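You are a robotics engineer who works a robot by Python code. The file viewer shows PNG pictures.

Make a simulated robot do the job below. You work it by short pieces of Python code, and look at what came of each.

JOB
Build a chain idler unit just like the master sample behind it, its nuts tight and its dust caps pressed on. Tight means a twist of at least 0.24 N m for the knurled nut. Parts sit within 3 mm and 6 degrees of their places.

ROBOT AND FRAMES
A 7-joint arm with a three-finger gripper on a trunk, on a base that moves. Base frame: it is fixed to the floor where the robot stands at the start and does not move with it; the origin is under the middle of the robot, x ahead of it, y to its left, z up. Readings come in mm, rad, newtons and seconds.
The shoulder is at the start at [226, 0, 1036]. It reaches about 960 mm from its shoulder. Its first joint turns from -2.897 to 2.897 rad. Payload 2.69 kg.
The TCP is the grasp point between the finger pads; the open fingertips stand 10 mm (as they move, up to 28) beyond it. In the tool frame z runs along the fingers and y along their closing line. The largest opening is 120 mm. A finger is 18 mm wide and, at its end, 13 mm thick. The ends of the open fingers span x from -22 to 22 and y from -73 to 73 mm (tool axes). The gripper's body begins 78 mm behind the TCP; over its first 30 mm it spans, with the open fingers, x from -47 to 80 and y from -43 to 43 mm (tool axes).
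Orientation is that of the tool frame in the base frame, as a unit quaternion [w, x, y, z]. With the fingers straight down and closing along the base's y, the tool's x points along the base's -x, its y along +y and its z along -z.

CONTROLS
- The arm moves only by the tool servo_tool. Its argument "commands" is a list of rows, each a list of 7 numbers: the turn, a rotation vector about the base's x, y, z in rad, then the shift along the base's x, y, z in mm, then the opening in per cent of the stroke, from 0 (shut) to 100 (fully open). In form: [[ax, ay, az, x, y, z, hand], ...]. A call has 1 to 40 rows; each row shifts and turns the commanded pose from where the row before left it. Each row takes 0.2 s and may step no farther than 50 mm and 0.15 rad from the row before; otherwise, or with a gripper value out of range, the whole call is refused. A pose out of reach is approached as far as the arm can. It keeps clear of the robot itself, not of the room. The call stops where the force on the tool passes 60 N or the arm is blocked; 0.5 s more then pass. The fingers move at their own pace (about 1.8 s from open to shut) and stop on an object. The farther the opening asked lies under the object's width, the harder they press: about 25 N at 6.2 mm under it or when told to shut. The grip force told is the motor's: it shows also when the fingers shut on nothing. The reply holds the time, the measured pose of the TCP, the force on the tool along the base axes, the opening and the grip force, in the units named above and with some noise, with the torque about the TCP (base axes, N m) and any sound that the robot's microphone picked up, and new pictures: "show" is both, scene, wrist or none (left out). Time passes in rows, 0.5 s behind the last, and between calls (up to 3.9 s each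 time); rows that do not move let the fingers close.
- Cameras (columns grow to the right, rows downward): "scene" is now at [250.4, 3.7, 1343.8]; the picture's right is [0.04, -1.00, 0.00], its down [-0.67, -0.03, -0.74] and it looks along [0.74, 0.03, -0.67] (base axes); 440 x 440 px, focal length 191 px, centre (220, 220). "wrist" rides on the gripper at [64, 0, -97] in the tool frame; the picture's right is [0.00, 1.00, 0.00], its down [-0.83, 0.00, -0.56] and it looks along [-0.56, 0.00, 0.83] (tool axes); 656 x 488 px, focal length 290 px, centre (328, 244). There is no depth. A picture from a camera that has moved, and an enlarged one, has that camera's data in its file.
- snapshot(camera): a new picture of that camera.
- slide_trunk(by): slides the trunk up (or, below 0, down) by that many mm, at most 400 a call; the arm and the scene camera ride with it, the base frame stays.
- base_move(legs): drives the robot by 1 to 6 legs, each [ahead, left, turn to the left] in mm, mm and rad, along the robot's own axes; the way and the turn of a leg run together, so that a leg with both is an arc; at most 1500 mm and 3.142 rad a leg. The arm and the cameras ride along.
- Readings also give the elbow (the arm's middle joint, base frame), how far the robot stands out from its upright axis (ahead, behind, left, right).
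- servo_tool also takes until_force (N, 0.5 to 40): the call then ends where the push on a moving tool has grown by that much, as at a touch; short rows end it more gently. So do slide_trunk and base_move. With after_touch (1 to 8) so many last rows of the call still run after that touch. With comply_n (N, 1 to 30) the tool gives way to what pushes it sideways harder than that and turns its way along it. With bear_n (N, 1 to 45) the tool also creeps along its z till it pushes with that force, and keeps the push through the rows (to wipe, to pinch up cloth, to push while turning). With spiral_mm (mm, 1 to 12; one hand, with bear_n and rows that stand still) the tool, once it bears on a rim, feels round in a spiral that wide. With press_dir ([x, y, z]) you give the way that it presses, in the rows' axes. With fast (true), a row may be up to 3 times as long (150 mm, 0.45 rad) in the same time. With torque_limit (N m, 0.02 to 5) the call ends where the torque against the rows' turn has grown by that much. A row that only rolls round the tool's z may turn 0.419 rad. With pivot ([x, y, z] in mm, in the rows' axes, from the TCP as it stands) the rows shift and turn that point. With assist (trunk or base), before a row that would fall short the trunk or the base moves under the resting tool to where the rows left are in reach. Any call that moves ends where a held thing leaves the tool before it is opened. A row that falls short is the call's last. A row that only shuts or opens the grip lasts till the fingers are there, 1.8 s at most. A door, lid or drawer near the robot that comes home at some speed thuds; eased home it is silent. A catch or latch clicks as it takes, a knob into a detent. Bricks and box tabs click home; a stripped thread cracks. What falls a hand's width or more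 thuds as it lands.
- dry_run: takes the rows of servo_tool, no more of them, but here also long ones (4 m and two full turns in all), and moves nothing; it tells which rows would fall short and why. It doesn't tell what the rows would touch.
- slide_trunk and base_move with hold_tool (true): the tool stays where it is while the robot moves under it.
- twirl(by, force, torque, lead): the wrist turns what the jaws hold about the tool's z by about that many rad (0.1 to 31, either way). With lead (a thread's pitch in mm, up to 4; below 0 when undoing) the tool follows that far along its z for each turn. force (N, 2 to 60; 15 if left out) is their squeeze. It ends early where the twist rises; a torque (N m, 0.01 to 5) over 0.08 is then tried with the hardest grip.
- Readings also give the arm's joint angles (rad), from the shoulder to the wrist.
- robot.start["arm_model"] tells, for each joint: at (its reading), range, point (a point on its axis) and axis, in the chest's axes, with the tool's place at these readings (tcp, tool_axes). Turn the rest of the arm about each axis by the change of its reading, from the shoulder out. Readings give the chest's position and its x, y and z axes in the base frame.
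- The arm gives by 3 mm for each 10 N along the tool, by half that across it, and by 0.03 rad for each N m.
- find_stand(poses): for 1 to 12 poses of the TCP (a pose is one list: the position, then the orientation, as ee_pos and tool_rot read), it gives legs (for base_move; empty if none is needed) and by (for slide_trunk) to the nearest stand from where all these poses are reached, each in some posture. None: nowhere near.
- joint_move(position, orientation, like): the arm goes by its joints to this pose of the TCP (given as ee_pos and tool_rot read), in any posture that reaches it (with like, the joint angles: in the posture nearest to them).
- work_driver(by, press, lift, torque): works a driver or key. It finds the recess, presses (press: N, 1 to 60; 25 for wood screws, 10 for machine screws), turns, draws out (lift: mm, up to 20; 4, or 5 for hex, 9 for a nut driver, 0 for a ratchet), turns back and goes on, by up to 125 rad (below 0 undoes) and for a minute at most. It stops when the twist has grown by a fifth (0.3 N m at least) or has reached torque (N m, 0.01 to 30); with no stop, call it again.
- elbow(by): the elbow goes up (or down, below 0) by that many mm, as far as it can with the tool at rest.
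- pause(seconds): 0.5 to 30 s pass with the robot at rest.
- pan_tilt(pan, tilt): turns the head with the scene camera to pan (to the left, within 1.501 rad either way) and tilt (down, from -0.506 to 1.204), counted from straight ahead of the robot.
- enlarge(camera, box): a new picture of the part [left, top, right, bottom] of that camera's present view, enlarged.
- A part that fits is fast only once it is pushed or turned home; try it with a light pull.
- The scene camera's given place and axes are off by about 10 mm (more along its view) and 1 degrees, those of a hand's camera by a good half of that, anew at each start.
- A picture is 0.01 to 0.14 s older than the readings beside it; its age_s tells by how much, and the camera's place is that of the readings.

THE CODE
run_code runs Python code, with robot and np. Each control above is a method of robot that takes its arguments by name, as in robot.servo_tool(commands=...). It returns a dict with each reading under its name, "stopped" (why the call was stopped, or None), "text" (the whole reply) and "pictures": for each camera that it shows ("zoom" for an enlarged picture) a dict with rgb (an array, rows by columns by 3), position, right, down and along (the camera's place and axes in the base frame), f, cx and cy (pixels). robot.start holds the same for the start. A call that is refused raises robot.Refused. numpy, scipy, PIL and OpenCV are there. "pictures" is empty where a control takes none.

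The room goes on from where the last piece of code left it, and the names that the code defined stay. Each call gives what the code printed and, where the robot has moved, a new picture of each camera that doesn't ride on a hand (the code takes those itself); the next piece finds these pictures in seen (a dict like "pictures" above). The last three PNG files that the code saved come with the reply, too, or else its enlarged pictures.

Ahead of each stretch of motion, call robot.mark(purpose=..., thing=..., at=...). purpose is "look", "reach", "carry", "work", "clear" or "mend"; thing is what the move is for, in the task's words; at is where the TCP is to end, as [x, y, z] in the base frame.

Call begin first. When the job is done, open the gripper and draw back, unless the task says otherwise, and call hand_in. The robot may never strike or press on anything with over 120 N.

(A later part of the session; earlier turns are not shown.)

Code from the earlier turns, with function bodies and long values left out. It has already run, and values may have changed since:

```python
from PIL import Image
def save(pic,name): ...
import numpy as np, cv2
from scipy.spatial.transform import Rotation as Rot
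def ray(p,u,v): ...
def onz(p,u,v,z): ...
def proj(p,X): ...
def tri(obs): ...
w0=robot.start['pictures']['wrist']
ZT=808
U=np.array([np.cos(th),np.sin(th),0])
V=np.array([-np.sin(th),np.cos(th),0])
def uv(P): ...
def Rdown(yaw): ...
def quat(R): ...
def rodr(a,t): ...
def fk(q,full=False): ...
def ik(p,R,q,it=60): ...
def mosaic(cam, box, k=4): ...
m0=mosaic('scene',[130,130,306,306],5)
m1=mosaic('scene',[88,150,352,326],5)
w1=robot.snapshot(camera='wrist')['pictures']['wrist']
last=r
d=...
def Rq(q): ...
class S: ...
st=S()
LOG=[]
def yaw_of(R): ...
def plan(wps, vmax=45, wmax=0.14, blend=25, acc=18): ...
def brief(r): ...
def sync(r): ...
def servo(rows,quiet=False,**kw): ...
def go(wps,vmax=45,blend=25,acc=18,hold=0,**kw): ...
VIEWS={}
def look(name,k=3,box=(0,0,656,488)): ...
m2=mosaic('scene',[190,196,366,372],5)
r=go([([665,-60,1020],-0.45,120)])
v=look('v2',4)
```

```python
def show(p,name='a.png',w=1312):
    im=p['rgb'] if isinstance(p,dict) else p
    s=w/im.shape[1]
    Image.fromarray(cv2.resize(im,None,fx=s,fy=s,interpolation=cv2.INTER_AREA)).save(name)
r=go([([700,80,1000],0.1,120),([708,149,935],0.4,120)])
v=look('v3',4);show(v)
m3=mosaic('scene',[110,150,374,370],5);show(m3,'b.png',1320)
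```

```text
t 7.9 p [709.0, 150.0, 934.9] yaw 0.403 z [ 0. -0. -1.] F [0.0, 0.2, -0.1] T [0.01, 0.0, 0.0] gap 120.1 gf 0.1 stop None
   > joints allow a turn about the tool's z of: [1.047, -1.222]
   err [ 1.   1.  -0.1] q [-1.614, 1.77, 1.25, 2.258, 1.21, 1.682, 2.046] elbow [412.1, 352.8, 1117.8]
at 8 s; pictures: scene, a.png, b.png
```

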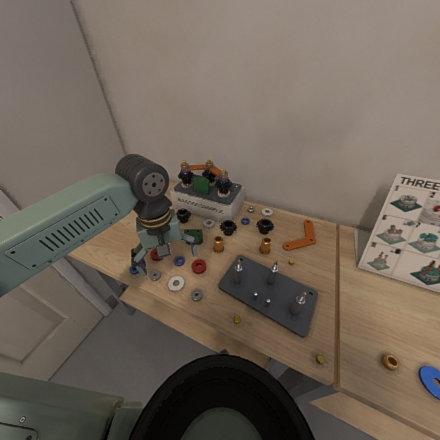

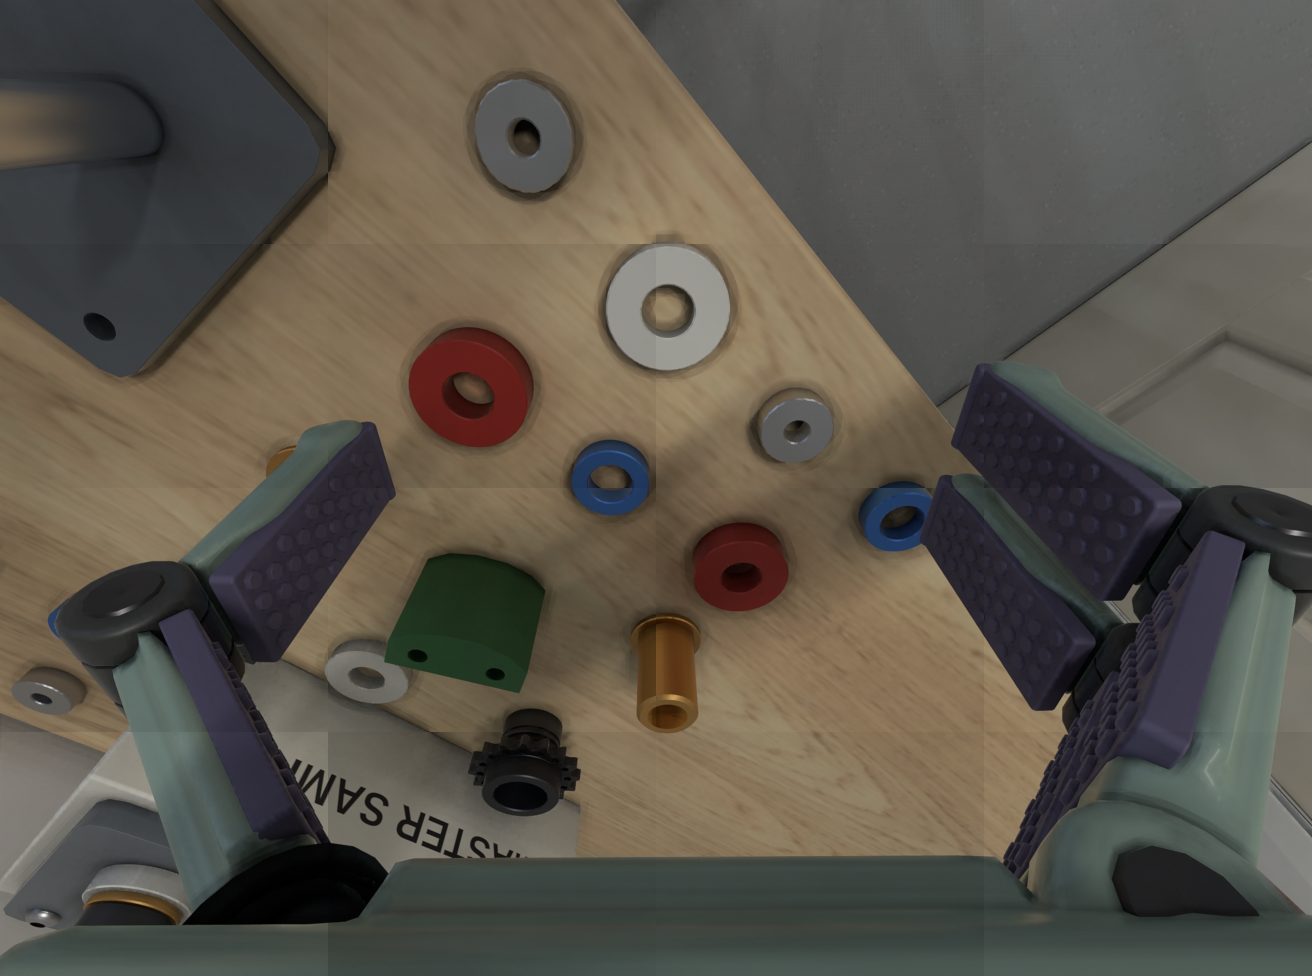

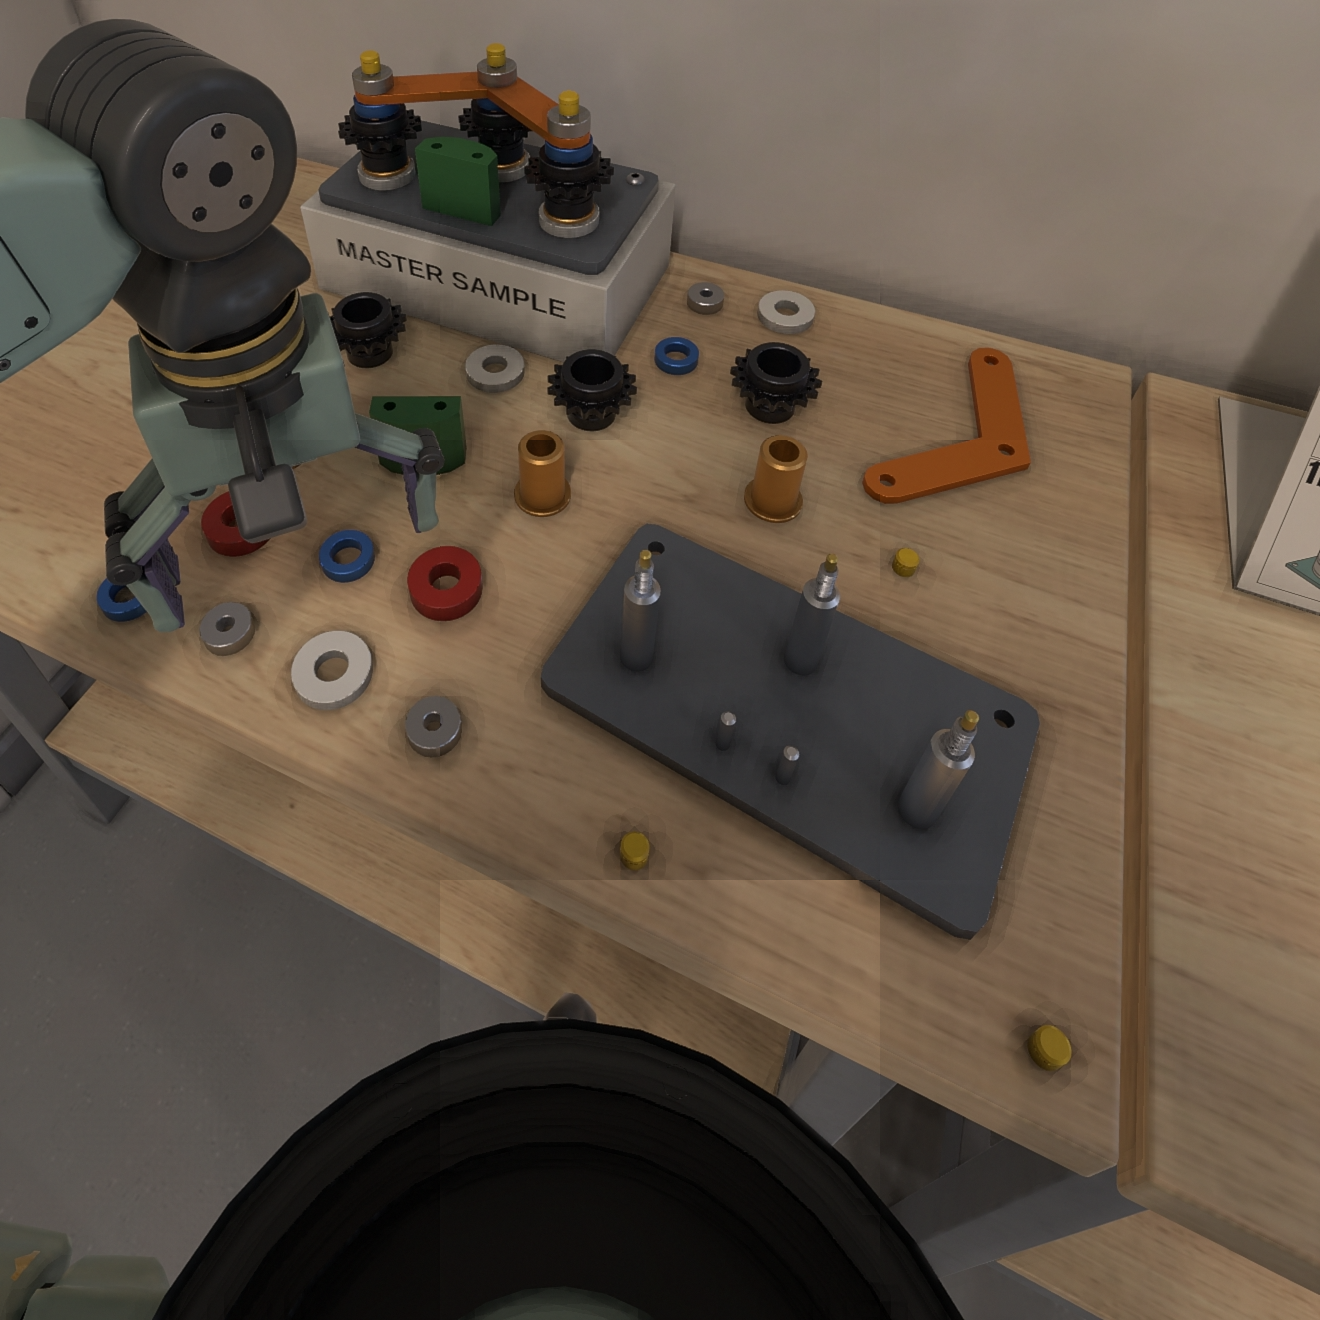

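```python
from scipy.optimize import least_squares
OB={}
OB['v1']={'cap3':(626,103),'cap1':(1042,201),'cap2':(719,553),'holeR':(645,422),'pinR':(891,334),'pinL':(954,356),'P3':(770,397),'P2':(895,547),'nutB':(1257,288),'redB':(1214,448),'LA':(727,620),'LM':(618,663),'LB':(624,735),'washC':(803,754),'nutC':(878,758),'blueC':(913,702),'bushC':(853,636),'sprC':(841,714)}
OB['v2']={'cap3':(223,133),'cap1':(672,104),'cap2':(543,539),'holeR':(403,429),'holeL':(774,453),'pinR':(549,286),'pinL':(627,292),'P3':(343,385),'P2':(570,506),'P1':(788,415),'nutB':(965,125),'washA':(1126,128),'redB':(1007,315),'blueB':(1147,290),'LA':(590,603),'LM':(510,664),'LB':(553,733),'washC':(738,725),'nutC':(818,717),'blueC':(825,654),'bushC':(685,600),'sprC':(726,683),'sprB':(915,612)}
OB['v3']={'nutB':(523,138),'washA':(668,310),'redB':(468,395),'blueB':(610,483),'nutA':(797,431),'redA':(741,577),'blueA':(898,521),'holeL':(99,326),'bushA':(667,716),'sprA':(520,796),'washB':(366,677),'nutC':(41,698),'G1':(417,655),'G2':(495,674)}
for k in OB: OB[k]={n:(2*a,2*b) for n,(a,b) in OB[k].items()}
VIEWS['m3']=m3;VIEWS['m1']=m1;VIEWS['m0']=m0
OB['m3']={'cap3':(1052,1047),'cap1':(634,848),'cap2':(906,558),'holeR':(1004,718),'holeL':(656,547),'pinR':(791,753),'pinL':(728,718),'P3':(971,716),'P2':(831,558),'P1':(646,554),'nutB':(432,721),'washA':(331,665),'redB':(444,575),'blueB':(346,550),'nutA':(226,622),'LA':(887,480),'LM':(1006,449),'LB':(991,359),'washC':(786,307),'nutC':(706,293),'blueC':(677,350),'bushC':(784,452),'bushB':(541,444),'sprC':(778,360),'sprB':(592,367),'washB':(494,363),'G1':(440,405),'G2':(389,405),'sprA':(364,308)}
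OB['m1']={'blueA':(237,587),'redA':(347,514),'bushA':(377,403),'nutA':(336,622),'washA':(441,665),'sprA':(474,308),'washC':(896,307),'G1':(550,405),'G2':(499,405),'bushB':(651,444)}
OB['m0']={'blueA':(102,504),'redA':(192,450),'bushA':(215,361),'nutA':(187,526),'washA':(275,554),'sprA':(291,294),'washC':(658,297),'G1':(361,362),'G2':(319,362),'bushB':(447,389),'nutB':(361,591),'redB':(367,491),'blueB':(285,476),'washB':(405,341),'sprB':(490,336),'sprC':(647,330),'bushC':(649,392),'blueC':(562,331),'nutC':(588,287),'P1':(532,443),'P2':(682,445),'pinL':(600,576),'cap1':(525,671)}
def camR(p):
    R=np.c_[p['right'],p['down'],p['along']];u_,_,vt=np.linalg.svd(R);return u_@vt
def corr(p,c,e=None):
    R=camR(p);o=np.array(p['position'],float)+R@c[3:6];R=R@Rot.from_rotvec(c[:3]).as_matrix()
    if e is not None: o=o+e[3:6];R=Rot.from_rotvec(e[:3]).as_matrix()@R
    q=dict(p);q['position']=o;q['right'],q['down'],q['along']=R.T;return q
def isw(k): return not k.startswith('m')
names=sorted({n for k in OB for n in OB[k]});vs=list(OB)
X0=np.array([tri([(VIEWS[k],*OB[k][n]) for k in OB if n in OB[k]])[0] for n in names])
def unpack(x): return x[:6],x[6:12],x[12:12+6*len(vs)].reshape(-1,6),x[12+6*len(vs):].reshape(-1,3)
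def res(x):
    cw,cs,E,X=unpack(x);o=[]
    for i,k in enumerate(vs):
        p=corr(VIEWS[k],cw if isw(k) else cs,E[i]);idx=[names.index(n) for n in OB[k]]
        o.append(((proj(p,X[idx])-np.array(list(OB[k].values())))/(2 if isw(k) else 1)).ravel())
    o+=[cw/np.array([.01]*3+[4]*3),cs/np.array([.02]*3+[10]*3),(E/np.array([.0012]*3+[.4]*3)).ravel()]
    return np.concatenate(o)
sol=least_squares(res,np.r_[np.zeros(12+6*len(vs)),X0.ravel()],x_scale='jac',loss='soft_l1')
cw,cs,E,X=unpack(sol.x)
np.set_printoptions(precision=4);print(cw,cs,E,sep='\n');np.set_printoptions(precision=2)
print('rms',np.sqrt(np.mean(sol.fun**2)),np.abs(sol.fun).max())
C=np.linalg.inv(sol.jac.T@sol.jac);print(np.sqrt(np.diag(C))[:12].round(4).tolist())
PTS=dict(zip(names,X))
for n in names: print(n,PTS[n])
```

```text
[-0.0035  0.0083  0.006  -3.6853  0.5412 -0.5394]
[ 0.0002 -0.0125  0.0124  5.1446  4.6763  2.0688]
[[ 0.0005 -0.0001  0.0001  0.0684  0.0119  0.1881]
 [-0.0001  0.     -0.0004 -0.091   0.0008 -0.2163]
 [-0.0002 -0.0002  0.0003  0.023  -0.0056  0.0273]
 [-0.0001  0.0002  0.0003  0.0337 -0.0152 -0.0551]
 [-0.0002  0.0001 -0.0001  0.027  -0.0339 -0.045 ]
 [ 0.0004 -0.0004 -0.0001 -0.0629  0.0421  0.0947]]
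rms 0.4437608480987316 2.4259376495853076
[0.004, 0.0024, 0.0025, 1.1921, 2.468, 3.2927, 0.0036, 0.0029, 0.0027, 1.7739, 3.4743, 2.8394]
G1 [887.31 107.39 856.01]
G2 [885.75 143.28 856.65]
LA [ 871.63 -212.22  805.04]
LB [1001.35 -323.01  804.93]
LM [ 904.49 -305.68  804.31]
P1 [723.94 -29.93 913.14]
P2 [ 724.01 -128.31  913.96]
P3 [ 638.48 -177.25  913.74]
blueA [762.91 302.35 806.89]
blueB [794.1  162.91 811.08]
blueC [1002.27  -68.98  807.29]
bushA [888.26 232.3  853.74]
bushB [855.99  34.2  852.28]
bushC [ 856.69 -130.1   850.13]
cap1 [614.05 -26.3  808.5 ]
cap2 [ 801.55 -209.06  808.67]
cap3 [ 536.08 -214.4   807.74]
holeL [803.21 -44.4  810.97]
holeR [ 691.61 -238.49  810.43]
nutA [736.49 227.28 812.46]
nutB [678.08  88.82 810.9 ]
nutC [1074.31  -98.05  810.94]
pinL [670.62 -76.57 841.19]
pinR [ 652.56 -107.8   841.52]
redA [818.28 243.05 815.79]
redB [773.63  93.71 815.63]
sprA [1005.49  186.64  845.46]
sprB [939.24   0.55 845.86]
sprC [ 951.59 -139.07  845.35]
washA [711.3  155.51 809.67]
washB [978.76  79.51 811.04]
washC [1060.01 -166.01  807.98]
at 8 s; pictures: none, as the robot has not moved
```

```python
def cam(k): return corr(VIEWS[k],cw if isw(k) else cs,E[vs.index(k)] if k in vs else None)
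def rect(p,c,z,half,res_=0.1,yaw=0):
    # top view on plane z: picture up = +x, left = +y
    n=int(2*half/res_);g=(np.arange(n)+0.5)*res_-half
    a,b=np.meshgrid(g,g);dx=-b;dy=-a
    P=np.stack([c[0]+dx*np.cos(yaw)-dy*np.sin(yaw),c[1]+dx*np.sin(yaw)+dy*np.cos(yaw),np.full_like(a,z)],-1)
    uvp=(proj(p,P)-0.5).astype(np.float32)
    return cv2.remap(p['rgb'],uvp[...,0],uvp[...,1],cv2.INTER_LINEAR)
def hp(im):
    g=np.log(im.astype(np.float32).mean(2)+10);return cv2.GaussianBlur(g,(0,0),1.2)-cv2.GaussianBlur(g,(0,0),7)
def woodfrac(im):
    f=im.astype(float)+1;r=f[...,0]/f[...,1];b=f[...,2]/f[...,1]
    return np.mean((r>1.1)&(r<1.42)&(b>0.58)&(b<0.86)&(f[...,1]>50))
WOOD={}
def woodmatch(keys,zt=800,step=30):
    out={}
    for x in np.arange(500,1100,step):
        for y in np.arange(-420,420,step):
            ims={}
            for k in keys:
                im=rect(cam(k),(x,y),zt,18,0.25)
                if woodfrac(im)>0.995: ims[k]=hp(im)
            if len(ims)<2: continue
            ks=list(ims);ks.sort(key=lambda k:np.linalg.norm(cam(k)['position']-[x,y,zt]))
            ref=ks[0];T=ims[ref][24:-24,24:-24];o={ref:proj(cam(ref),[x,y,zt])}
            for k in ks[1:]:
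                c=cv2.matchTemplate(ims[k],T,cv2.TM_CCOEFF_NORMED);_,mx,_,(j,i)=cv2.minMaxLoc(c)
                if mx<0.6 or min(i,j)<3 or max(i,j)>45: continue
                H=np.array([[c[i+2,j]+c[i-2,j]-2*mx,(c[i+2,j+2]+c[i-2,j-2]-c[i+2,j-2]-c[i-2,j+2])/4],[0,c[i,j+2]+c[i,j-2]-2*mx]]);H[1,0]=H[0,1]
                if np.linalg.eigvalsh(H).max()>-0.012: continue
                gq=np.array([c[i+2,j]-c[i-2,j],c[i,j+2]-c[i,j-2]])/2;dd=-2*np.linalg.solve(H,gq)
                o[k]=proj(cam(k),[x-(i+dd[0]-24)*.25,y-(j+dd[1]-24)*.25,zt])
            if len(o)>1: out[(x,y)]=o
    return out
WOOD=woodmatch(['v1','v2','v3','m3'])
print(len(WOOD))
for k,o in WOOD.items():
    Xt,e=tri([(cam(a),*b) for a,b in o.items()]);print(k,list(o),Xt,np.round(e,2))
im=VIEWS['v3']['rgb'];Image.fromarray(im[800:1400,380:980]).save('a.png');Image.fromarray(im[680:1480,1780:2480]).save('b.png')
```

```text
74
(np.int64(560), np.int64(-180)) ['v1', 'v2', 'm3'] [ 559.92 -180.26  797.83] [0.48 0.33 0.66]
(np.int64(560), np.int64(-150)) ['v1', 'v2', 'm3'] [ 559.91 -150.08  797.91] [0.49 0.34 0.72]
(np.int64(590), np.int64(-420)) ['v1', 'v2'] [ 590.73 -422.54  796.42] [0.13 0.13]
(np.int64(590), np.int64(-240)) ['v1', 'v2', 'm3'] [ 590.19 -240.61  797.67] [0.39 0.29 0.53]
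(np.int64(590), np.int64(-120)) ['v2', 'v1', 'm3'] [ 589.56 -120.61  798.04] [0.34 0.45 0.73]
(np.int64(590), np.int64(-90)) ['v2', 'v1', 'm3'] [589.56 -90.4  798.19] [0.35 0.46 0.76]
(np.int64(620), np.int64(-420)) ['v1', 'v2'] [ 620.83 -421.98  797.2 ] [0.1 0.1]
(np.int64(620), np.int64(-390)) ['v1', 'v2'] [ 621.02 -392.13  796.51] [0.11 0.11]
(np.int64(620), np.int64(-360)) ['v1', 'v2'] [ 620.99 -361.73  796.65] [0.11 0.11]
(np.int64(620), np.int64(-330)) ['v1', 'v2', 'm3'] [ 620.72 -331.76  796.58] [0.41 0.23 0.51]
(np.int64(620), np.int64(-60)) ['v2', 'v1', 'm3'] [619.84 -60.32 797.5 ] [0.28 0.28 0.53]
(np.int64(650), np.int64(-360)) ['v1', 'v2', 'm3'] [ 651.13 -362.15  796.3 ] [0.36 0.21 0.46]
(np.int64(650), np.int64(-330)) ['v1', 'v2', 'm3'] [ 650.96 -331.73  796.64] [0.45 0.24 0.59]
(np.int64(650), np.int64(-270)) ['v1', 'm3'] [ 649.99 -270.32  798.82] [0.41 0.41]
(np.int64(650), np.int64(0)) ['v2', 'v1', 'm3'] [649.87   0.07 798.59] [0.33 0.42 0.73]
(np.int64(650), np.int64(30)) ['v2', 'v1', 'm3'] [649.89  30.2  798.65] [0.29 0.43 0.71]
(np.int64(650), np.int64(60)) ['v2', 'v1', 'm3'] [649.89  60.29 798.83] [0.27 0.44 0.69]
(np.int64(710), np.int64(60)) ['v3', 'v2', 'v1', 'm3'] [710.29  59.56 798.63] [0.09 0.25 0.44 0.75]
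(np.int64(740), np.int64(-300)) ['v1', 'm3'] [ 740.49 -300.32  798.55] [0.37 0.37]
(np.int64(740), np.int64(-270)) ['v1', 'm3'] [ 740.43 -270.19  798.67] [0.36 0.36]
(np.int64(740), np.int64(60)) ['v3', 'v2', 'm3'] [740.58  59.58 798.05] [0.18 0.54 0.64]
(np.int64(770), np.int64(-300)) ['v1', 'v2', 'm3'] [ 771.47 -300.92  797.45] [0.38 0.34 0.71]
(np.int64(770), np.int64(-270)) ['v1', 'v2', 'm3'] [ 771.38 -270.63  797.58] [0.36 0.34 0.7 ]
(np.int64(770), np.int64(-240)) ['v1', 'v2', 'm3'] [ 771.58 -240.36  797.37] [0.29 0.3  0.59]
(np.int64(770), np.int64(-210)) ['v1', 'v2', 'm3'] [ 771.16 -210.19  797.86] [0.37 0.41 0.77]
(np.int64(770), np.int64(30)) ['v3', 'v2', 'm3'] [770.64  29.52 798.4 ] [0.2  0.42 0.57]
(np.int64(800), np.int64(-330)) ['v1', 'v2', 'm3'] [ 801.87 -331.15  797.2 ] [0.37 0.32 0.68]
(np.int64(800), np.int64(-300)) ['v1', 'v2', 'm3'] [ 801.7  -300.84  797.41] [0.37 0.35 0.71]
(np.int64(800), np.int64(-270)) ['v1', 'v2', 'm3'] [ 801.47 -270.55  797.7 ] [0.36 0.36 0.71]
(np.int64(800), np.int64(-240)) ['v1', 'v2', 'm3'] [ 800.29 -240.27  799.09] [0.41 0.52 0.91]
(np.int64(800), np.int64(-150)) ['v2', 'v1'] [ 800.79 -150.48  798.73] [0.02 0.02]
(np.int64(800), np.int64(30)) ['v2', 'm3'] [801.37  30.3  796.8 ] [0.56 0.56]
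(np.int64(830), np.int64(-390)) ['v2', 'm3'] [ 834.76 -398.18  792.36] [0.5 0.5]
(np.int64(830), np.int64(-360)) ['v2', 'm3'] [ 833.17 -365.15  794.62] [0.5 0.5]
(np.int64(830), np.int64(-330)) ['v1', 'v2', 'm3'] [ 831.92 -330.94  797.42] [0.34 0.32 0.64]
(np.int64(830), np.int64(-300)) ['v1', 'v2', 'm3'] [ 831.88 -300.78  797.44] [0.37 0.39 0.74]
(np.int64(830), np.int64(-270)) ['v1', 'v2', 'm3'] [ 831.59 -270.51  797.74] [0.38 0.42 0.78]
(np.int64(830), np.int64(-240)) ['v1', 'v2'] [ 831.69 -240.21  798.13] [0.04 0.04]
(np.int64(830), np.int64(-180)) ['v2', 'v1', 'm3'] [ 830.74 -180.85  798.33] [0.39 0.36 0.72]
(np.int64(830), np.int64(0)) ['v3', 'v2'] [831.03  -0.64 798.82] [0.1 0.1]
(np.int64(860), np.int64(-420)) ['v1', 'v2', 'm3'] [ 862.65 -421.96  796.84] [0.4  0.33 0.7 ]
(np.int64(860), np.int64(-360)) ['v2', 'm3'] [ 863.33 -364.83  794.93] [0.56 0.56]
(np.int64(860), np.int64(-330)) ['v1', 'v2', 'm3'] [ 862.31 -331.05  797.18] [0.4  0.41 0.77]
(np.int64(860), np.int64(-300)) ['v1', 'v2', 'm3'] [ 861.91 -300.65  797.59] [0.38 0.4  0.74]
(np.int64(860), np.int64(-90)) ['v2', 'v1', 'm3'] [860.05 -90.5  799.17] [0.62 0.4  0.92]
(np.int64(860), np.int64(-60)) ['v3', 'v2', 'm3'] [861.03 -61.04 798.57] [0.19 0.52 0.7 ]
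(np.int64(860), np.int64(-30)) ['v3', 'v2', 'm3'] [860.82 -30.71 798.82] [0.18 0.51 0.69]
(np.int64(860), np.int64(390)) ['v3', 'm3'] [857.23 387.45 801.88] [0.82 0.82]
(np.int64(890), np.int64(-420)) ['v2', 'm3'] [ 893.56 -425.49  795.15] [0.57 0.57]
(np.int64(890), np.int64(-390)) ['v2', 'm3'] [ 894.02 -395.75  794.49] [0.67 0.67]
(np.int64(890), np.int64(-360)) ['v1', 'v2'] [ 893.14 -361.4   797.06] [0.09 0.09]
(np.int64(890), np.int64(-60)) ['v3', 'm3'] [891.09 -61.22 798.22] [0.52 0.52]
(np.int64(890), np.int64(390)) ['v3', 'm3'] [886.93 387.52 801.98] [0.79 0.79]
(np.int64(920), np.int64(-420)) ['v2', 'm3'] [ 925.23 -427.24  793.67] [0.73 0.73]
(np.int64(920), np.int64(-390)) ['v2', 'm3'] [ 923.31 -394.4   795.76] [0.63 0.63]
(np.int64(920), np.int64(-360)) ['v1', 'v2', 'm3'] [ 922.09 -360.77  797.74] [0.45 0.34 0.7 ]
(np.int64(920), np.int64(-210)) ['v2', 'v1', 'm3'] [ 921.05 -210.97  798.39] [0.43 0.46 0.8 ]
(np.int64(920), np.int64(-180)) ['v1', 'm3'] [ 919.26 -179.8   799.96] [0.55 0.55]
(np.int64(920), np.int64(-60)) ['v3', 'v1', 'm3'] [921.15 -61.03 798.74] [0.25 0.57 0.76]
(np.int64(920), np.int64(390)) ['v3', 'm3'] [915.64 386.58 802.95] [0.75 0.75]
(np.int64(950), np.int64(-360)) ['v1', 'v2', 'm3'] [ 952.27 -360.78  797.7 ] [0.48 0.42 0.78]
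(np.int64(950), np.int64(-270)) ['v2', 'v1', 'm3'] [ 949.44 -270.31  800.03] [0.59 0.37 0.85]
(np.int64(950), np.int64(-240)) ['v2', 'v1'] [ 952.43 -241.46  797.86] [0.08 0.08]
(np.int64(950), np.int64(-210)) ['v2', 'v1', 'm3'] [ 951.41 -211.1   798.15] [0.45 0.49 0.83]
(np.int64(950), np.int64(-90)) ['v2', 'v1', 'm3'] [950.34 -90.45 799.04] [0.58 0.47 0.88]
(np.int64(950), np.int64(-60)) ['v2', 'v1', 'm3'] [949.73 -60.38 799.61] [0.6  0.5  0.91]
(np.int64(980), np.int64(-390)) ['v1', 'm3'] [ 979.53 -389.51  799.88] [0.52 0.52]
(np.int64(980), np.int64(-360)) ['v1', 'm3'] [ 978.7  -359.3   800.51] [0.45 0.45]
(np.int64(980), np.int64(-270)) ['v2', 'v1', 'm3'] [ 981.48 -271.39  798.23] [0.47 0.51 0.83]
(np.int64(980), np.int64(-240)) ['v2', 'v1', 'm3'] [ 981.38 -241.28  798.28] [0.54 0.51 0.87]
(np.int64(980), np.int64(-210)) ['v2', 'v1'] [ 981.63 -210.77  798.7 ] [0.06 0.06]
(np.int64(1010), np.int64(-240)) ['v2', 'm3'] [1008.37 -239.79  800.6 ] [0.68 0.68]
(np.int64(1010), np.int64(-210)) ['v2', 'v1', 'm3'] [1010.66 -210.65  798.97] [0.46 0.53 0.83]
(np.int64(1040), np.int64(-210)) ['v2', 'v1', 'm3'] [1039.27 -210.45  800.05] [0.74 0.58 0.97]
at 8 s; pictures: a.png, b.png
```

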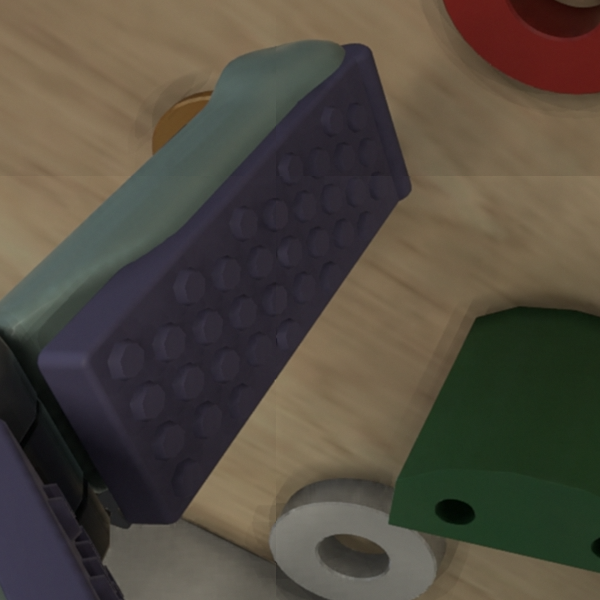

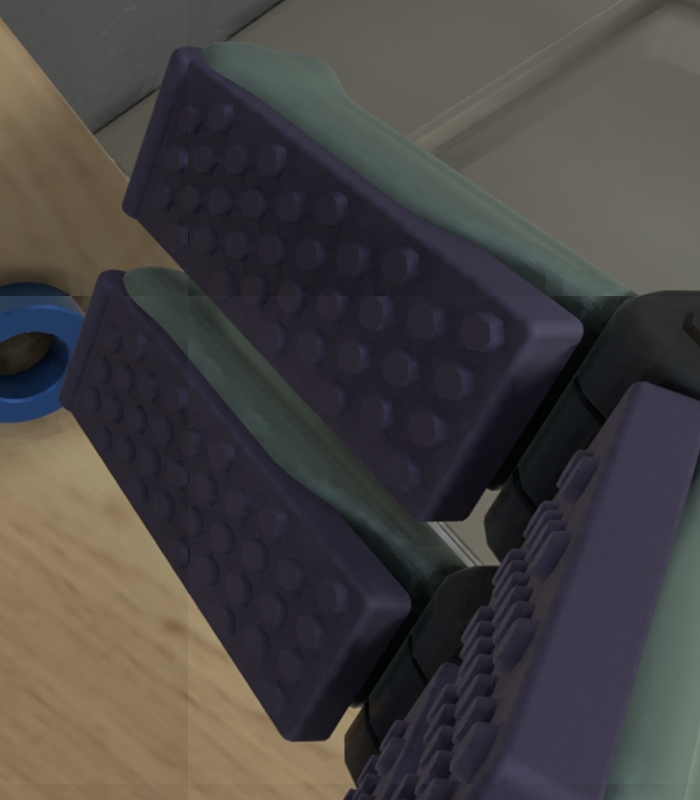

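```python
np.set_printoptions(precision=4)
for k in ['v1','v2','v3']:
    p=VIEWS[k];r=p['r'];R=Rq(r['tool_rot']);print(R.T@(p['position']-r['ee_pos']),R.T@p['right'],R.T@p['along'],r['tool_rot'])
for p,r in [(w0,robot.start),(w1,last)]:
    R=Rq(r['tool_rot']);print(R.T@(p['position']-r['ee_pos']),R.T@p['right'],R.T@p['along'],r['tool_rot'])
np.set_printoptions(precision=2)
for r in [robot.start,last]+LOG:
    ch=np.array(r['chest position']);ca=np.array(r['chest axes']).T
    p,R=fk(np.array(r['joint angles']));print(ch+ca@p-r['ee_pos'],r['chest position'],r['robot x, y, heading'],Rot.from_matrix(ca@R@Rq(r['tool_rot']).T).as_rotvec()*1000)
```

```text
[ 64.6209   0.9058 -95.8177] [ 0.0038  1.0001 -0.0009] [-0.5561  0.0028  0.8311] [-0.001, 0.1, 0.995, -0.003]
[ 63.6062   2.0341 -96.4887] [0.0041 1.     0.0006] [-0.5559  0.0017  0.8312] [0.001, 0.223, 0.975, -0.002]
[ 63.692    1.2007 -97.9025] [0.0031 1.     0.0004] [-0.5544  0.0015  0.8323] [0.001, -0.2, 0.98, -0.001]
[ 64.3915   0.2    -95.6714] [0.0057 1.     0.0008] [-0.5568  0.0025  0.8306] [-0.001, 0.0, 1.0, 0.0]
[ 63.4927   1.954  -96.7   ] [ 0.0055  1.     -0.0013] [-0.5557  0.0041  0.8314] [0.0, -0.002, 1.0, 0.0]
[ 0.86  0.64 -0.28] [127.1, 0.6, 1036.3] [0.2, -0.7, 0.002] [-0.61 -1.74 -1.06]
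[ 1.5  -0.1   1.11] [296.9, 0.5, 1036.3] [167.7, 2.4, 0.006] [-0.61 -0.14 -0.46]
[-0.42  1.16  0.62] [295.8, 1.5, 1036.8] [168.1, 2.4, 0.006] [ 0.53  0.16 -1.4 ]
[ 1.41  0.62 -0.11] [296.5, 1.2, 1037.4] [168.1, 2.4, 0.006] [-1.03  0.58 -1.09]
[-0.61  2.2   0.4 ] [296.2, 2.6, 1035.4] [168.1, 2.4, 0.006] [-1.48  1.53  0.46]
at 8 s; pictures: none, as the robot has not moved
```

```python
an=np.arctan2(0.5558,0.8313)
CN_R=np.c_[[0,1,0],[-np.cos(an),0,-np.sin(an)],[-np.sin(an),0,np.cos(an)]];CN_p=np.array([64,0,-96.7])
def toolpose(p):
    R=camR(p)@CN_R.T;return np.array(p['position'])-R@CN_p,R
FOB=np.array([(749,846),(791,990),(472,1160),(556,1322),(1957,730),(1903,889),(2310,1010),(2208,1200),(1883,953),(1841,1082),(2148,1283),(2068,1420)],float)
def fing(f):
    w,s,zt,zb,g,wt=f
    o=[]
    for c,y in [(0,-g),(s,g),(-s,g)]:
        o+=[(c+wt,y,zt),(c-wt,y,zt),(c+w,y,zb),(c-w,y,zb)]
    return np.array(o)
ptool=dict(VIEWS['v3']);ptool['position']=CN_p;ptool['right'],ptool['down'],ptool['along']=CN_R.T
WK=list(WOOD)
def unpack(x):
    n=12+6*len(vs);m=n+3*len(names)
    return x[:6],x[6:12],x[12:n].reshape(-1,6),x[n:m].reshape(-1,3),x[m],x[m+1:m+7],x[m+7:].reshape(-1,2)
WI={k:[i for i,w in enumerate(WK) if k in WOOD[w]] for k in vs};WU={k:np.array([WOOD[WK[i]][k] for i in WI[k]]) for k in vs}
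def res(x,wf=1):
    cw,cs,E,X,zt,f,W=unpack(x);o=[];W3=np.c_[W,np.full(len(W),zt)]
    for i,k in enumerate(vs):
        p=corr(VIEWS[k],cw if isw(k) else cs,E[i]);idx=[names.index(n) for n in OB[k]]
        o.append(((proj(p,X[idx])-np.array(list(OB[k].values())))/(2 if isw(k) else 1)).ravel())
        if WI[k]: o.append(((proj(p,W3[WI[k]])-WU[k])/0.5).ravel())
    o+=[wf*(proj(corr(ptool,cw),fing(f))-FOB).ravel()/4,(f-[9,13,10,-30,60.05,9])/[2,2,1,10,0.3,2]]
    o+=[cw/np.array([.01]*3+[4]*3),cs/np.array([.02]*3+[10]*3),(E/np.array([.0005]*3+[.25]*3)).ravel()]
    return np.concatenate(o)
x0=np.r_[cw,cs,E.ravel(),X.ravel(),798,[9,13,10,-30,60,9],np.array(WK,float).ravel()]
for wf in [0,1]:
    sol=least_squares(res,x0,x_scale='jac',loss='soft_l1',args=(wf,),max_nfev=30);x0=sol.x
    cw,cs,E,X,zt,ff,W=unpack(sol.x)
    np.set_printoptions(precision=4);print(cw,cs,E,zt,ff,sep='\n');np.set_printoptions(precision=2)
    print('rms',np.sqrt(np.mean(sol.fun**2)),np.abs(sol.fun).max())
    C=np.linalg.inv(sol.jac.T@sol.jac);print(np.sqrt(np.diag(C))[:12].round(4).tolist())
print(proj(corr(ptool,cw),fing(ff))-FOB)
PTS=dict(zip(names,X))
for n in names: print(n,PTS[n])
for k in ['v1','v2','v3']: p,R=toolpose(VIEWS[k]);print(p,R[:,2]*1000,yaw_of(R))
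```

```text
[-0.0029  0.0065  0.0047 -3.5358  0.0993 -0.7919]
[ 0.002  -0.0117  0.0115  4.8892  6.03    2.0461]
[[ 0.0007 -0.0002  0.0002  0.1564  0.0092  0.3839]
 [-0.0008 -0.0001 -0.0015 -0.1445  0.034  -0.0287]
 [-0.0003  0.0004  0.0003  0.0123 -0.0467 -0.3149]
 [ 0.0001 -0.0003  0.0001  0.0492  0.032   0.055 ]
 [-0.0002  0.0002 -0.0001 -0.0289 -0.074  -0.0588]
 [ 0.0001  0.0001 -0.     -0.0227  0.0375 -0.0018]]
798.8532423742527
[  9.    13.    10.   -30.    60.05   9.  ]
rms 0.5705479751102378 3.43451927881506
[0.0007, 0.0011, 0.0014, 0.6771, 2.2069, 3.2136, 0.0009, 0.0014, 0.0013, 0.7823, 2.9211, 2.638]
[-0.0027  0.0071  0.0037 -3.2648 -0.2302  0.6629]
[ 0.0019 -0.0124  0.0108  4.8784  6.701   3.2377]
[[ 0.0007 -0.0003  0.0002  0.2467 -0.0543  0.3968]
 [-0.0007 -0.0002 -0.0015 -0.2276  0.2168 -0.0097]
 [-0.0003  0.0004  0.0002 -0.0065 -0.1198 -0.3239]
 [ 0.0001 -0.0003  0.0001  0.0569  0.0477  0.053 ]
 [-0.0002  0.0002 -0.0001 -0.0294 -0.059  -0.0548]
 [ 0.0001  0.0001 -0.0001 -0.0272  0.008  -0.0021]]
797.3277196421598
[  8.3579  12.7386   9.9393 -36.8175  60.2345   8.8009]
rms 0.6230559271155445 3.3970528929507964
[0.0007, 0.001, 0.0011, 0.1936, 0.5937, 1.1132, 0.0009, 0.0012, 0.0011, 0.6885, 0.9979, 1.0313]
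[[ -5.11  -0.2 ]
 [ -3.67  -1.79]
 [  2.41   8.32]
 [  6.01   7.09]
 [  4.25  -5.72]
 [  5.74  -5.19]
 [ -1.98   0.49]
 [-12.46   1.21]
 [  4.9   -5.86]
 [  5.18  -8.1 ]
 [ -1.86   1.95]
 [ -2.28   1.3 ]]
G1 [888.13 107.6  853.6 ]
G2 [887.42 143.74 853.43]
LA [ 871.66 -212.06  804.08]
LB [1001.46 -322.72  803.84]
LM [ 904.3  -305.28  803.67]
P1 [723.82 -29.8  911.7 ]
P2 [ 723.94 -128.18  912.66]
P3 [ 638.35 -177.09  912.8 ]
blueA [762.48 302.05 805.06]
blueB [793.75 162.76 809.38]
blueC [1002.13  -68.79  805.73]
bushA [890.11 233.36 850.  ]
bushB [858.01  34.47 849.06]
bushC [ 856.62 -129.97  848.86]
cap1 [613.87 -26.46 807.8 ]
cap2 [ 801.42 -208.89  807.78]
cap3 [ 536.2  -214.02  808.24]
holeL [803.02 -44.36 809.73]
holeR [ 691.33 -238.11  810.21]
nutA [735.81 226.7  811.54]
nutB [677.82  88.63 809.47]
nutC [1074.51  -97.89  809.4 ]
pinL [670.53 -76.58 839.94]
pinR [ 652.44 -107.8   840.5 ]
redA [817.79 242.84 814.07]
redB [773.33  93.62 813.99]
sprA [1009.05  187.74  841.37]
sprB [943.51   0.76 841.18]
sprC [ 951.48 -138.88  844.21]
washA [710.87 155.15 808.61]
washB [979.43  79.69 808.95]
washC [1061.28 -165.93  806.04]
[ 599.67 -211.88 1019.14] [  -2.02   -4.99 -999.99] -0.19656685277784203
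[ 666.44  -57.47 1020.3 ] [   0.98   -5.   -999.99] -0.44563168193046365
[708.6  151.31 936.  ] [    1.04    -2.57 -1000.  ] 0.4057902267343029
at 8 s; pictures: none, as the robot has not moved
```

```python
from PIL import ImageDraw
def grid(ims,cols,name='a.png'):
    h=max(i.shape[0] for i in ims);w=max(i.shape[1] for i in ims);rows=(len(ims)+cols-1)//cols
    o=np.zeros((rows*h,cols*w,3),np.uint8)
    for n,i in enumerate(ims): o[n//cols*h:n//cols*h+i.shape[0],n%cols*w:n%cols*w+i.shape[1]]=i
    Image.fromarray(o).save(name)
def gam(im,g=0.7): return (255*(im/255.)**g).astype(np.uint8)
def ticks(im,res_,step=5,lab=None):
    im=im.copy();n=im.shape[0];c=n/2
    for t in np.arange(-100,101,step):
        a=int(round(c+t/res_))
        if 0<=a<n:
            L=6 if t%10==0 else 3
            cv2.line(im,(a,int(c)-L),(a,int(c)+L),(0,255,0),1);cv2.line(im,(int(c)-L,a),(int(c)+L,a),(0,255,0),1)
    if lab: cv2.putText(im,lab,(4,16),cv2.FONT_HERSHEY_SIMPLEX,0.5,(255,255,255),1)
    return im
L=[('v3','washA'),('v3','nutB'),('v3','blueB'),('v3','bushA'),('v2','sprC'),('m3','sprC'),('v2','cap1'),('v1','P3'),('v2','pinL')]
grid([ticks(gam(rect(cam(k),PTS[n],PTS[n][2],32,0.15)),0.15,lab=k+n) for k,n in L],3)
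```

```text
at 8 s; pictures: a.png
```

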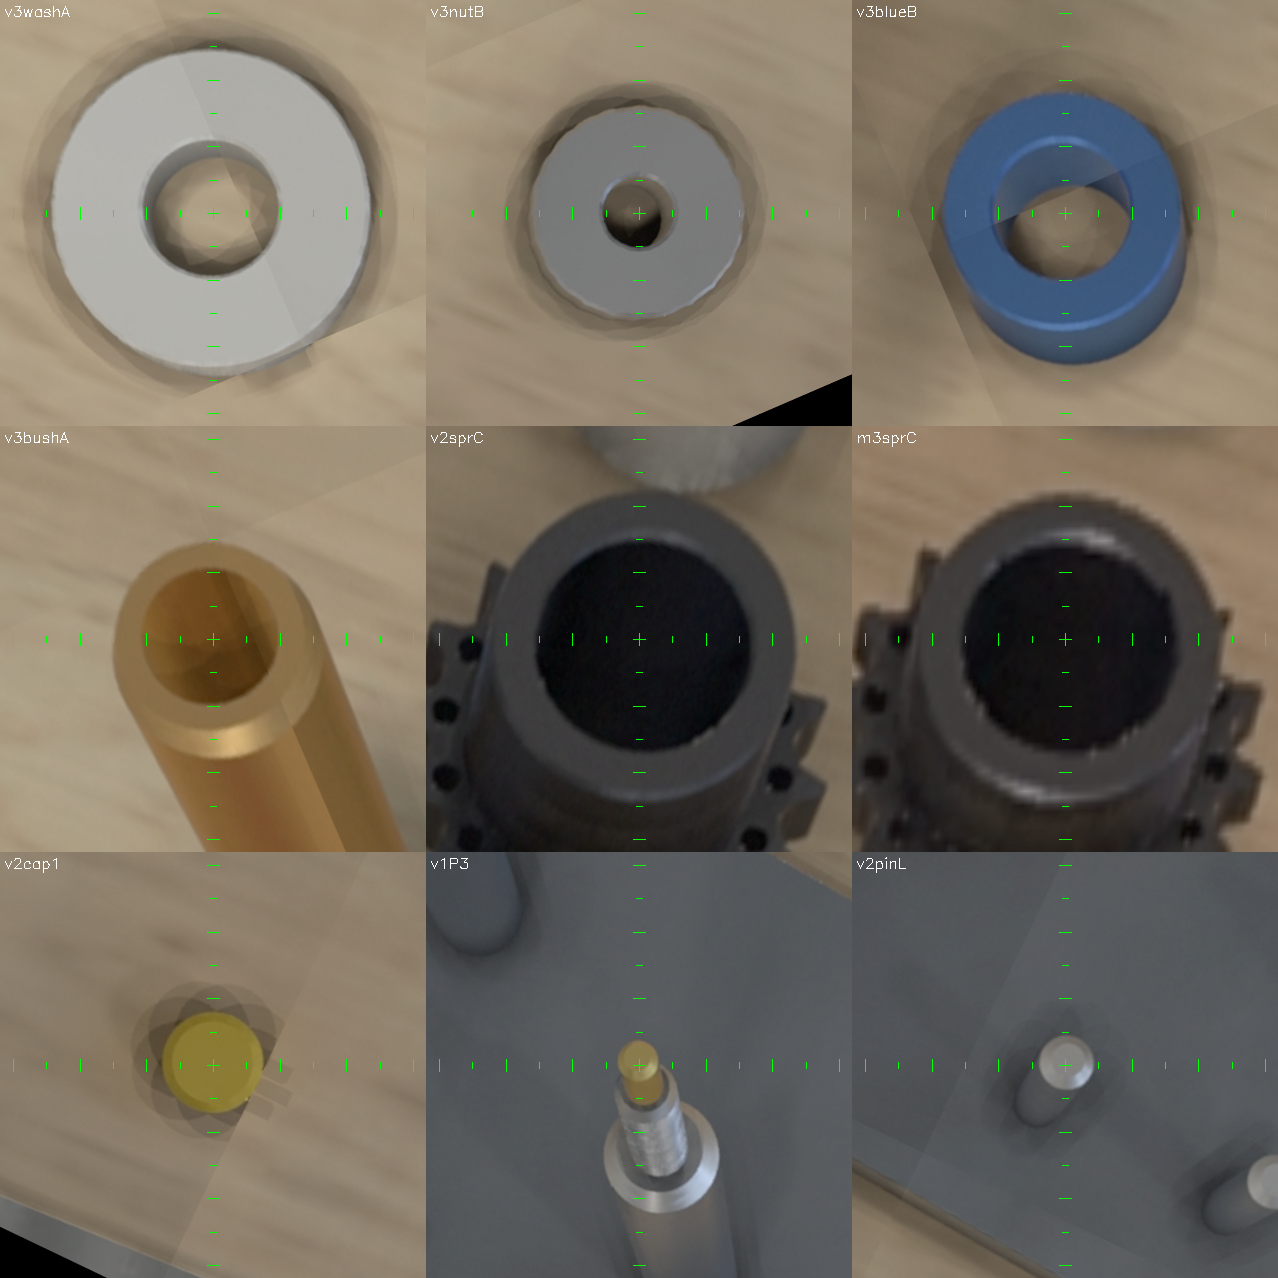

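```python
def zoom(cam_,box,w=None):
    z=robot.enlarge(camera=cam_,box=[float(b) for b in box])['pictures']['zoom'];return z
ims=[]
for b in [(172,158,202,190),(194,156,224,188),(208,165,240,199),(213,213,243,243),(250,211,280,241),(168,202,198,232)]:
    ims.append(gam(zoom('scene',b)['rgb'],0.55))
grid(ims,3)
L=[('m3',n) for n in ['washA','washB','washC','nutA','nutB','nutC','blueB','blueC']]+[('m1','blueA')]+[('m1','bushA'),('m3','bushB'),('m3','bushC'),('m1','sprA'),('m3','sprB'),('m3','sprC'),('m3','redB')]
H={'was':807.5,'nut':809.8,'blu':807.5,'bus':849,'spr':843.5,'red':813}
grid([ticks(gam(rect(cam(k),PTS[n],H[n[:3]],32,0.2)),0.2,lab=k+n) for k,n in L],4,'b.png')
```

```text
at 8 s; pictures: a.png, b.png
```

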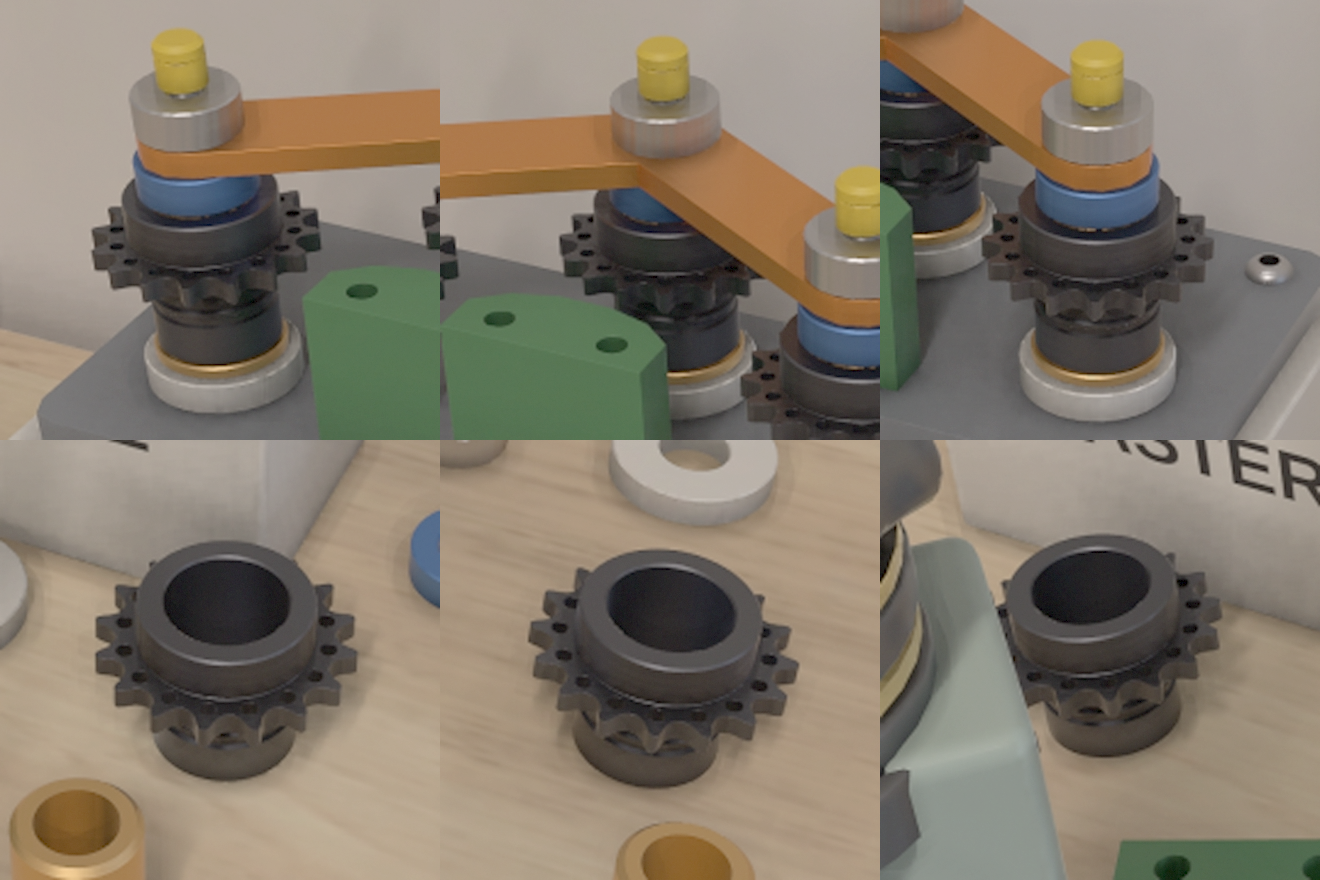

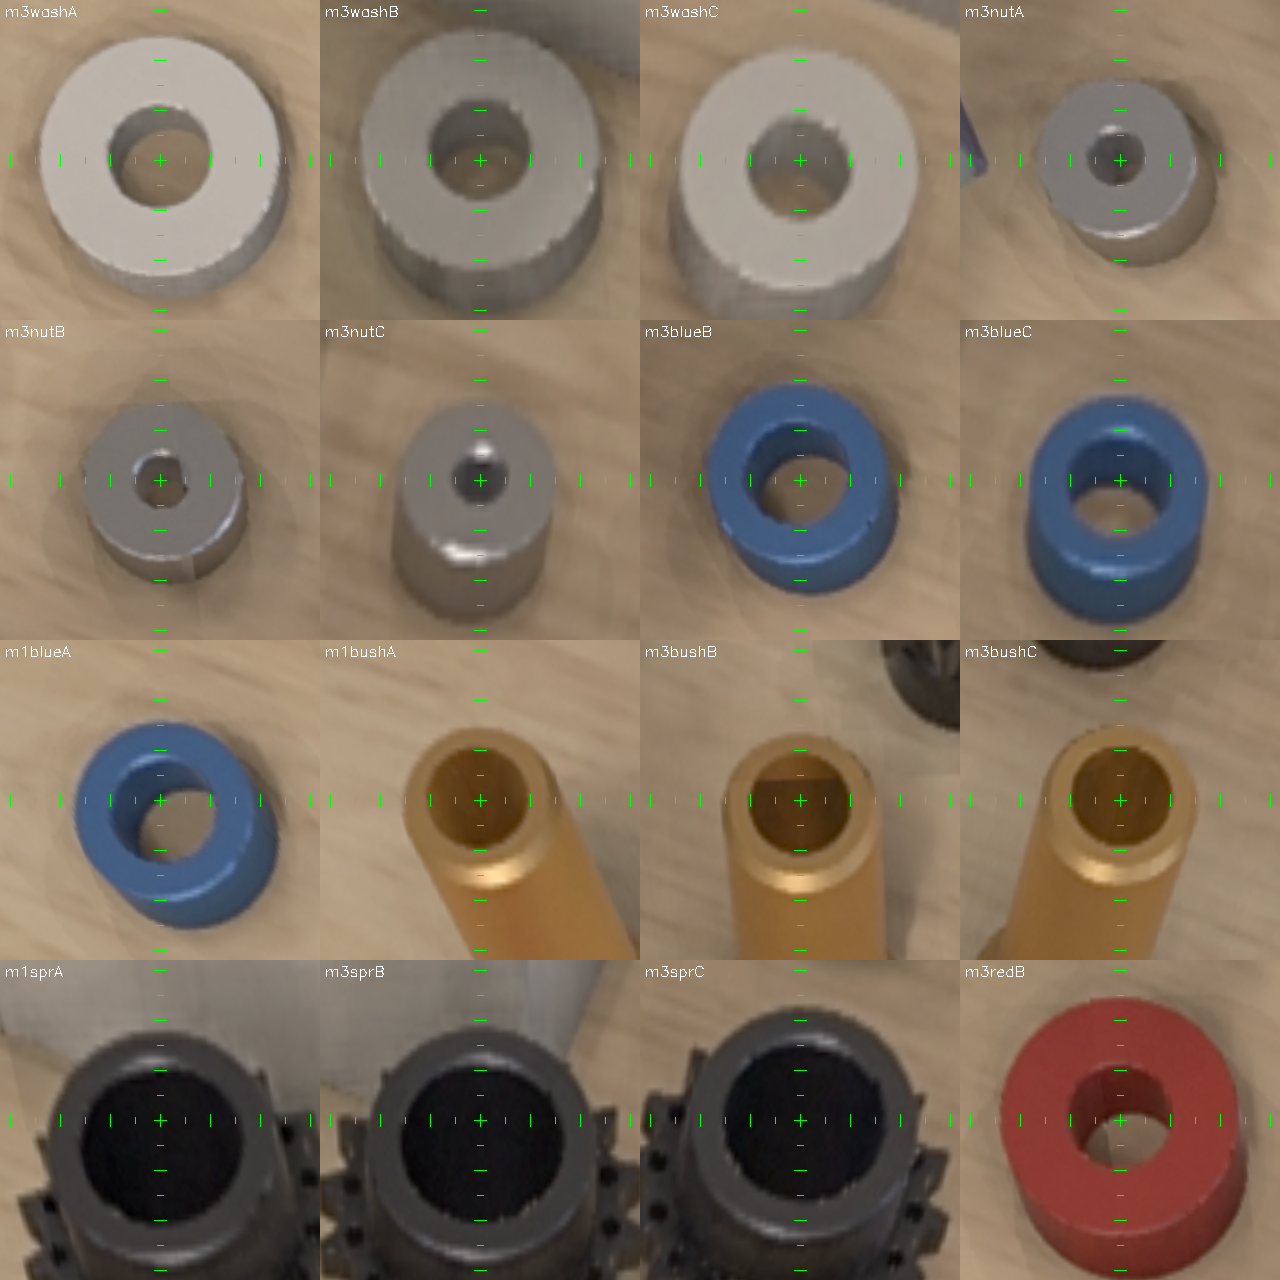

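```python
ZT=797.5
c3=cam('m3')
for n,(a,b) in {'back1':(680,253),'back2':(1128,368),'front1':(1085,1172),'front2':(420,850),'front3':(10,632),'boxFRb':(608,357),'boxBRb':(671,251)}.items():
    P=onz(c3,a,b,ZT);print(n,P,uv(P))
c1=cam('m1');c0=cam('m0');cv2_=cam('v2');cv3=cam('v3');cv1=cam('v1')
for n,(a,b) in {'back1':(455,757),'back2':(860,744)}.items():
    P=onz(cv2_,2*a,2*b,ZT);print(n,P,uv(P))
for n,o in {'boxFRt':[(c3,606,291),(c0,500,264),(cv2_,2*938,2*706)],'boxFLt':[(c3,303,207),(c0,238,208)],'boxBRt':[(c3,675,187),(c0,560,190)],'capR':[(c3,569,96),(c0,469,103)],'capM':[(c3,496,48),(c0,406,68)],'capL':[(c3,370,56),(c0,298,74)],'screw':[(c3,636,176),(c0,526,183),(cv2_,2*946,2*833),(cv3,2*38,2*922)],'mG1':[(c3,436,146),(c0,355,151)],'mG2':[(c3,477,155),(c0,390,157)]}.items():
    P,e=tri(o);print(n,P,uv(P),np.round(e,1))
def wallrect(p,u0,vr,zr,res_=1.0):
    a,b=np.meshgrid(np.arange(vr[1],vr[0],-res_),np.arange(zr[1],zr[0],-res_))
    P=u0*U+a[...,None]*V+b[...,None]*np.array([0,0,1.])
    q=(proj(p,P)-0.5).astype(np.float32);return cv2.remap(p['rgb'],q[...,0],q[...,1],cv2.INTER_LINEAR)
ims=[wallrect(p,1100,(-80,360),(780,1000)) for p in [cv1,cv2_,c3,c0]]
grid([np.clip((i.astype(float)-np.median(i))*4+128,0,255).astype(np.uint8) for i in ims],2)
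```

```text
back1 [1150.15  -79.92  797.5 ] [1093.44  365.54  797.5 ]
back2 [1002.32 -433.47  797.5 ] [1091.9   -17.66  797.5 ]
front1 [ 494.46 -216.78  797.5 ] [539.77 -11.43 797.5 ]
front2 [612.43  87.45 797.5 ] [532.56 314.79 797.5 ]
front3 [732.94 369.79 797.5 ] [536.07 621.75 797.5 ]
boxFRb [1003.63  -12.34  797.5 ] [932.21 372.02 797.5 ]
boxBRb [1153.12  -71.62  797.5 ] [1093.01  374.35  797.5 ]
back1 [1001.06 -434.48  797.5 ] [1091.11  -19.08  797.5 ]
back2 [1150.55  -76.73  797.5 ] [1092.59  368.65  797.5 ]
boxFRt [967.79  -8.47 896.65] [897.62 361.9  896.65] [0.2 3.  2.8]
boxFLt [1078.04  244.71  892.8 ] [902.78 637.99 892.8 ] [0.5 0.5]
boxBRt [1099.6   -65.09  902.31] [1041.06  359.94  902.31] [0.1 0.1]
capR [1067.64   21.48 1000.41] [ 978.45  427.73 1000.41] [0. 0.]
capM [1144.67   82.37 1001.96] [1026.37  513.43 1001.96] [0.1 0.1]
capL [1125.2   180.53 1003.84] [ 970.88  596.7  1003.84] [0. 0.]
screw [1113.46  -33.11  902.84] [1041.65  394.78  902.84] [0.9 0.6 0.6 0.4]
mG1 [1078.98  126.91  950.83] [948.65 529.49 950.83] [0.1 0.1]
mG2 [1063.61   92.94  952.29] [947.42 492.22 952.29] [0.2 0.2]
at 8 s; pictures: a.png
```

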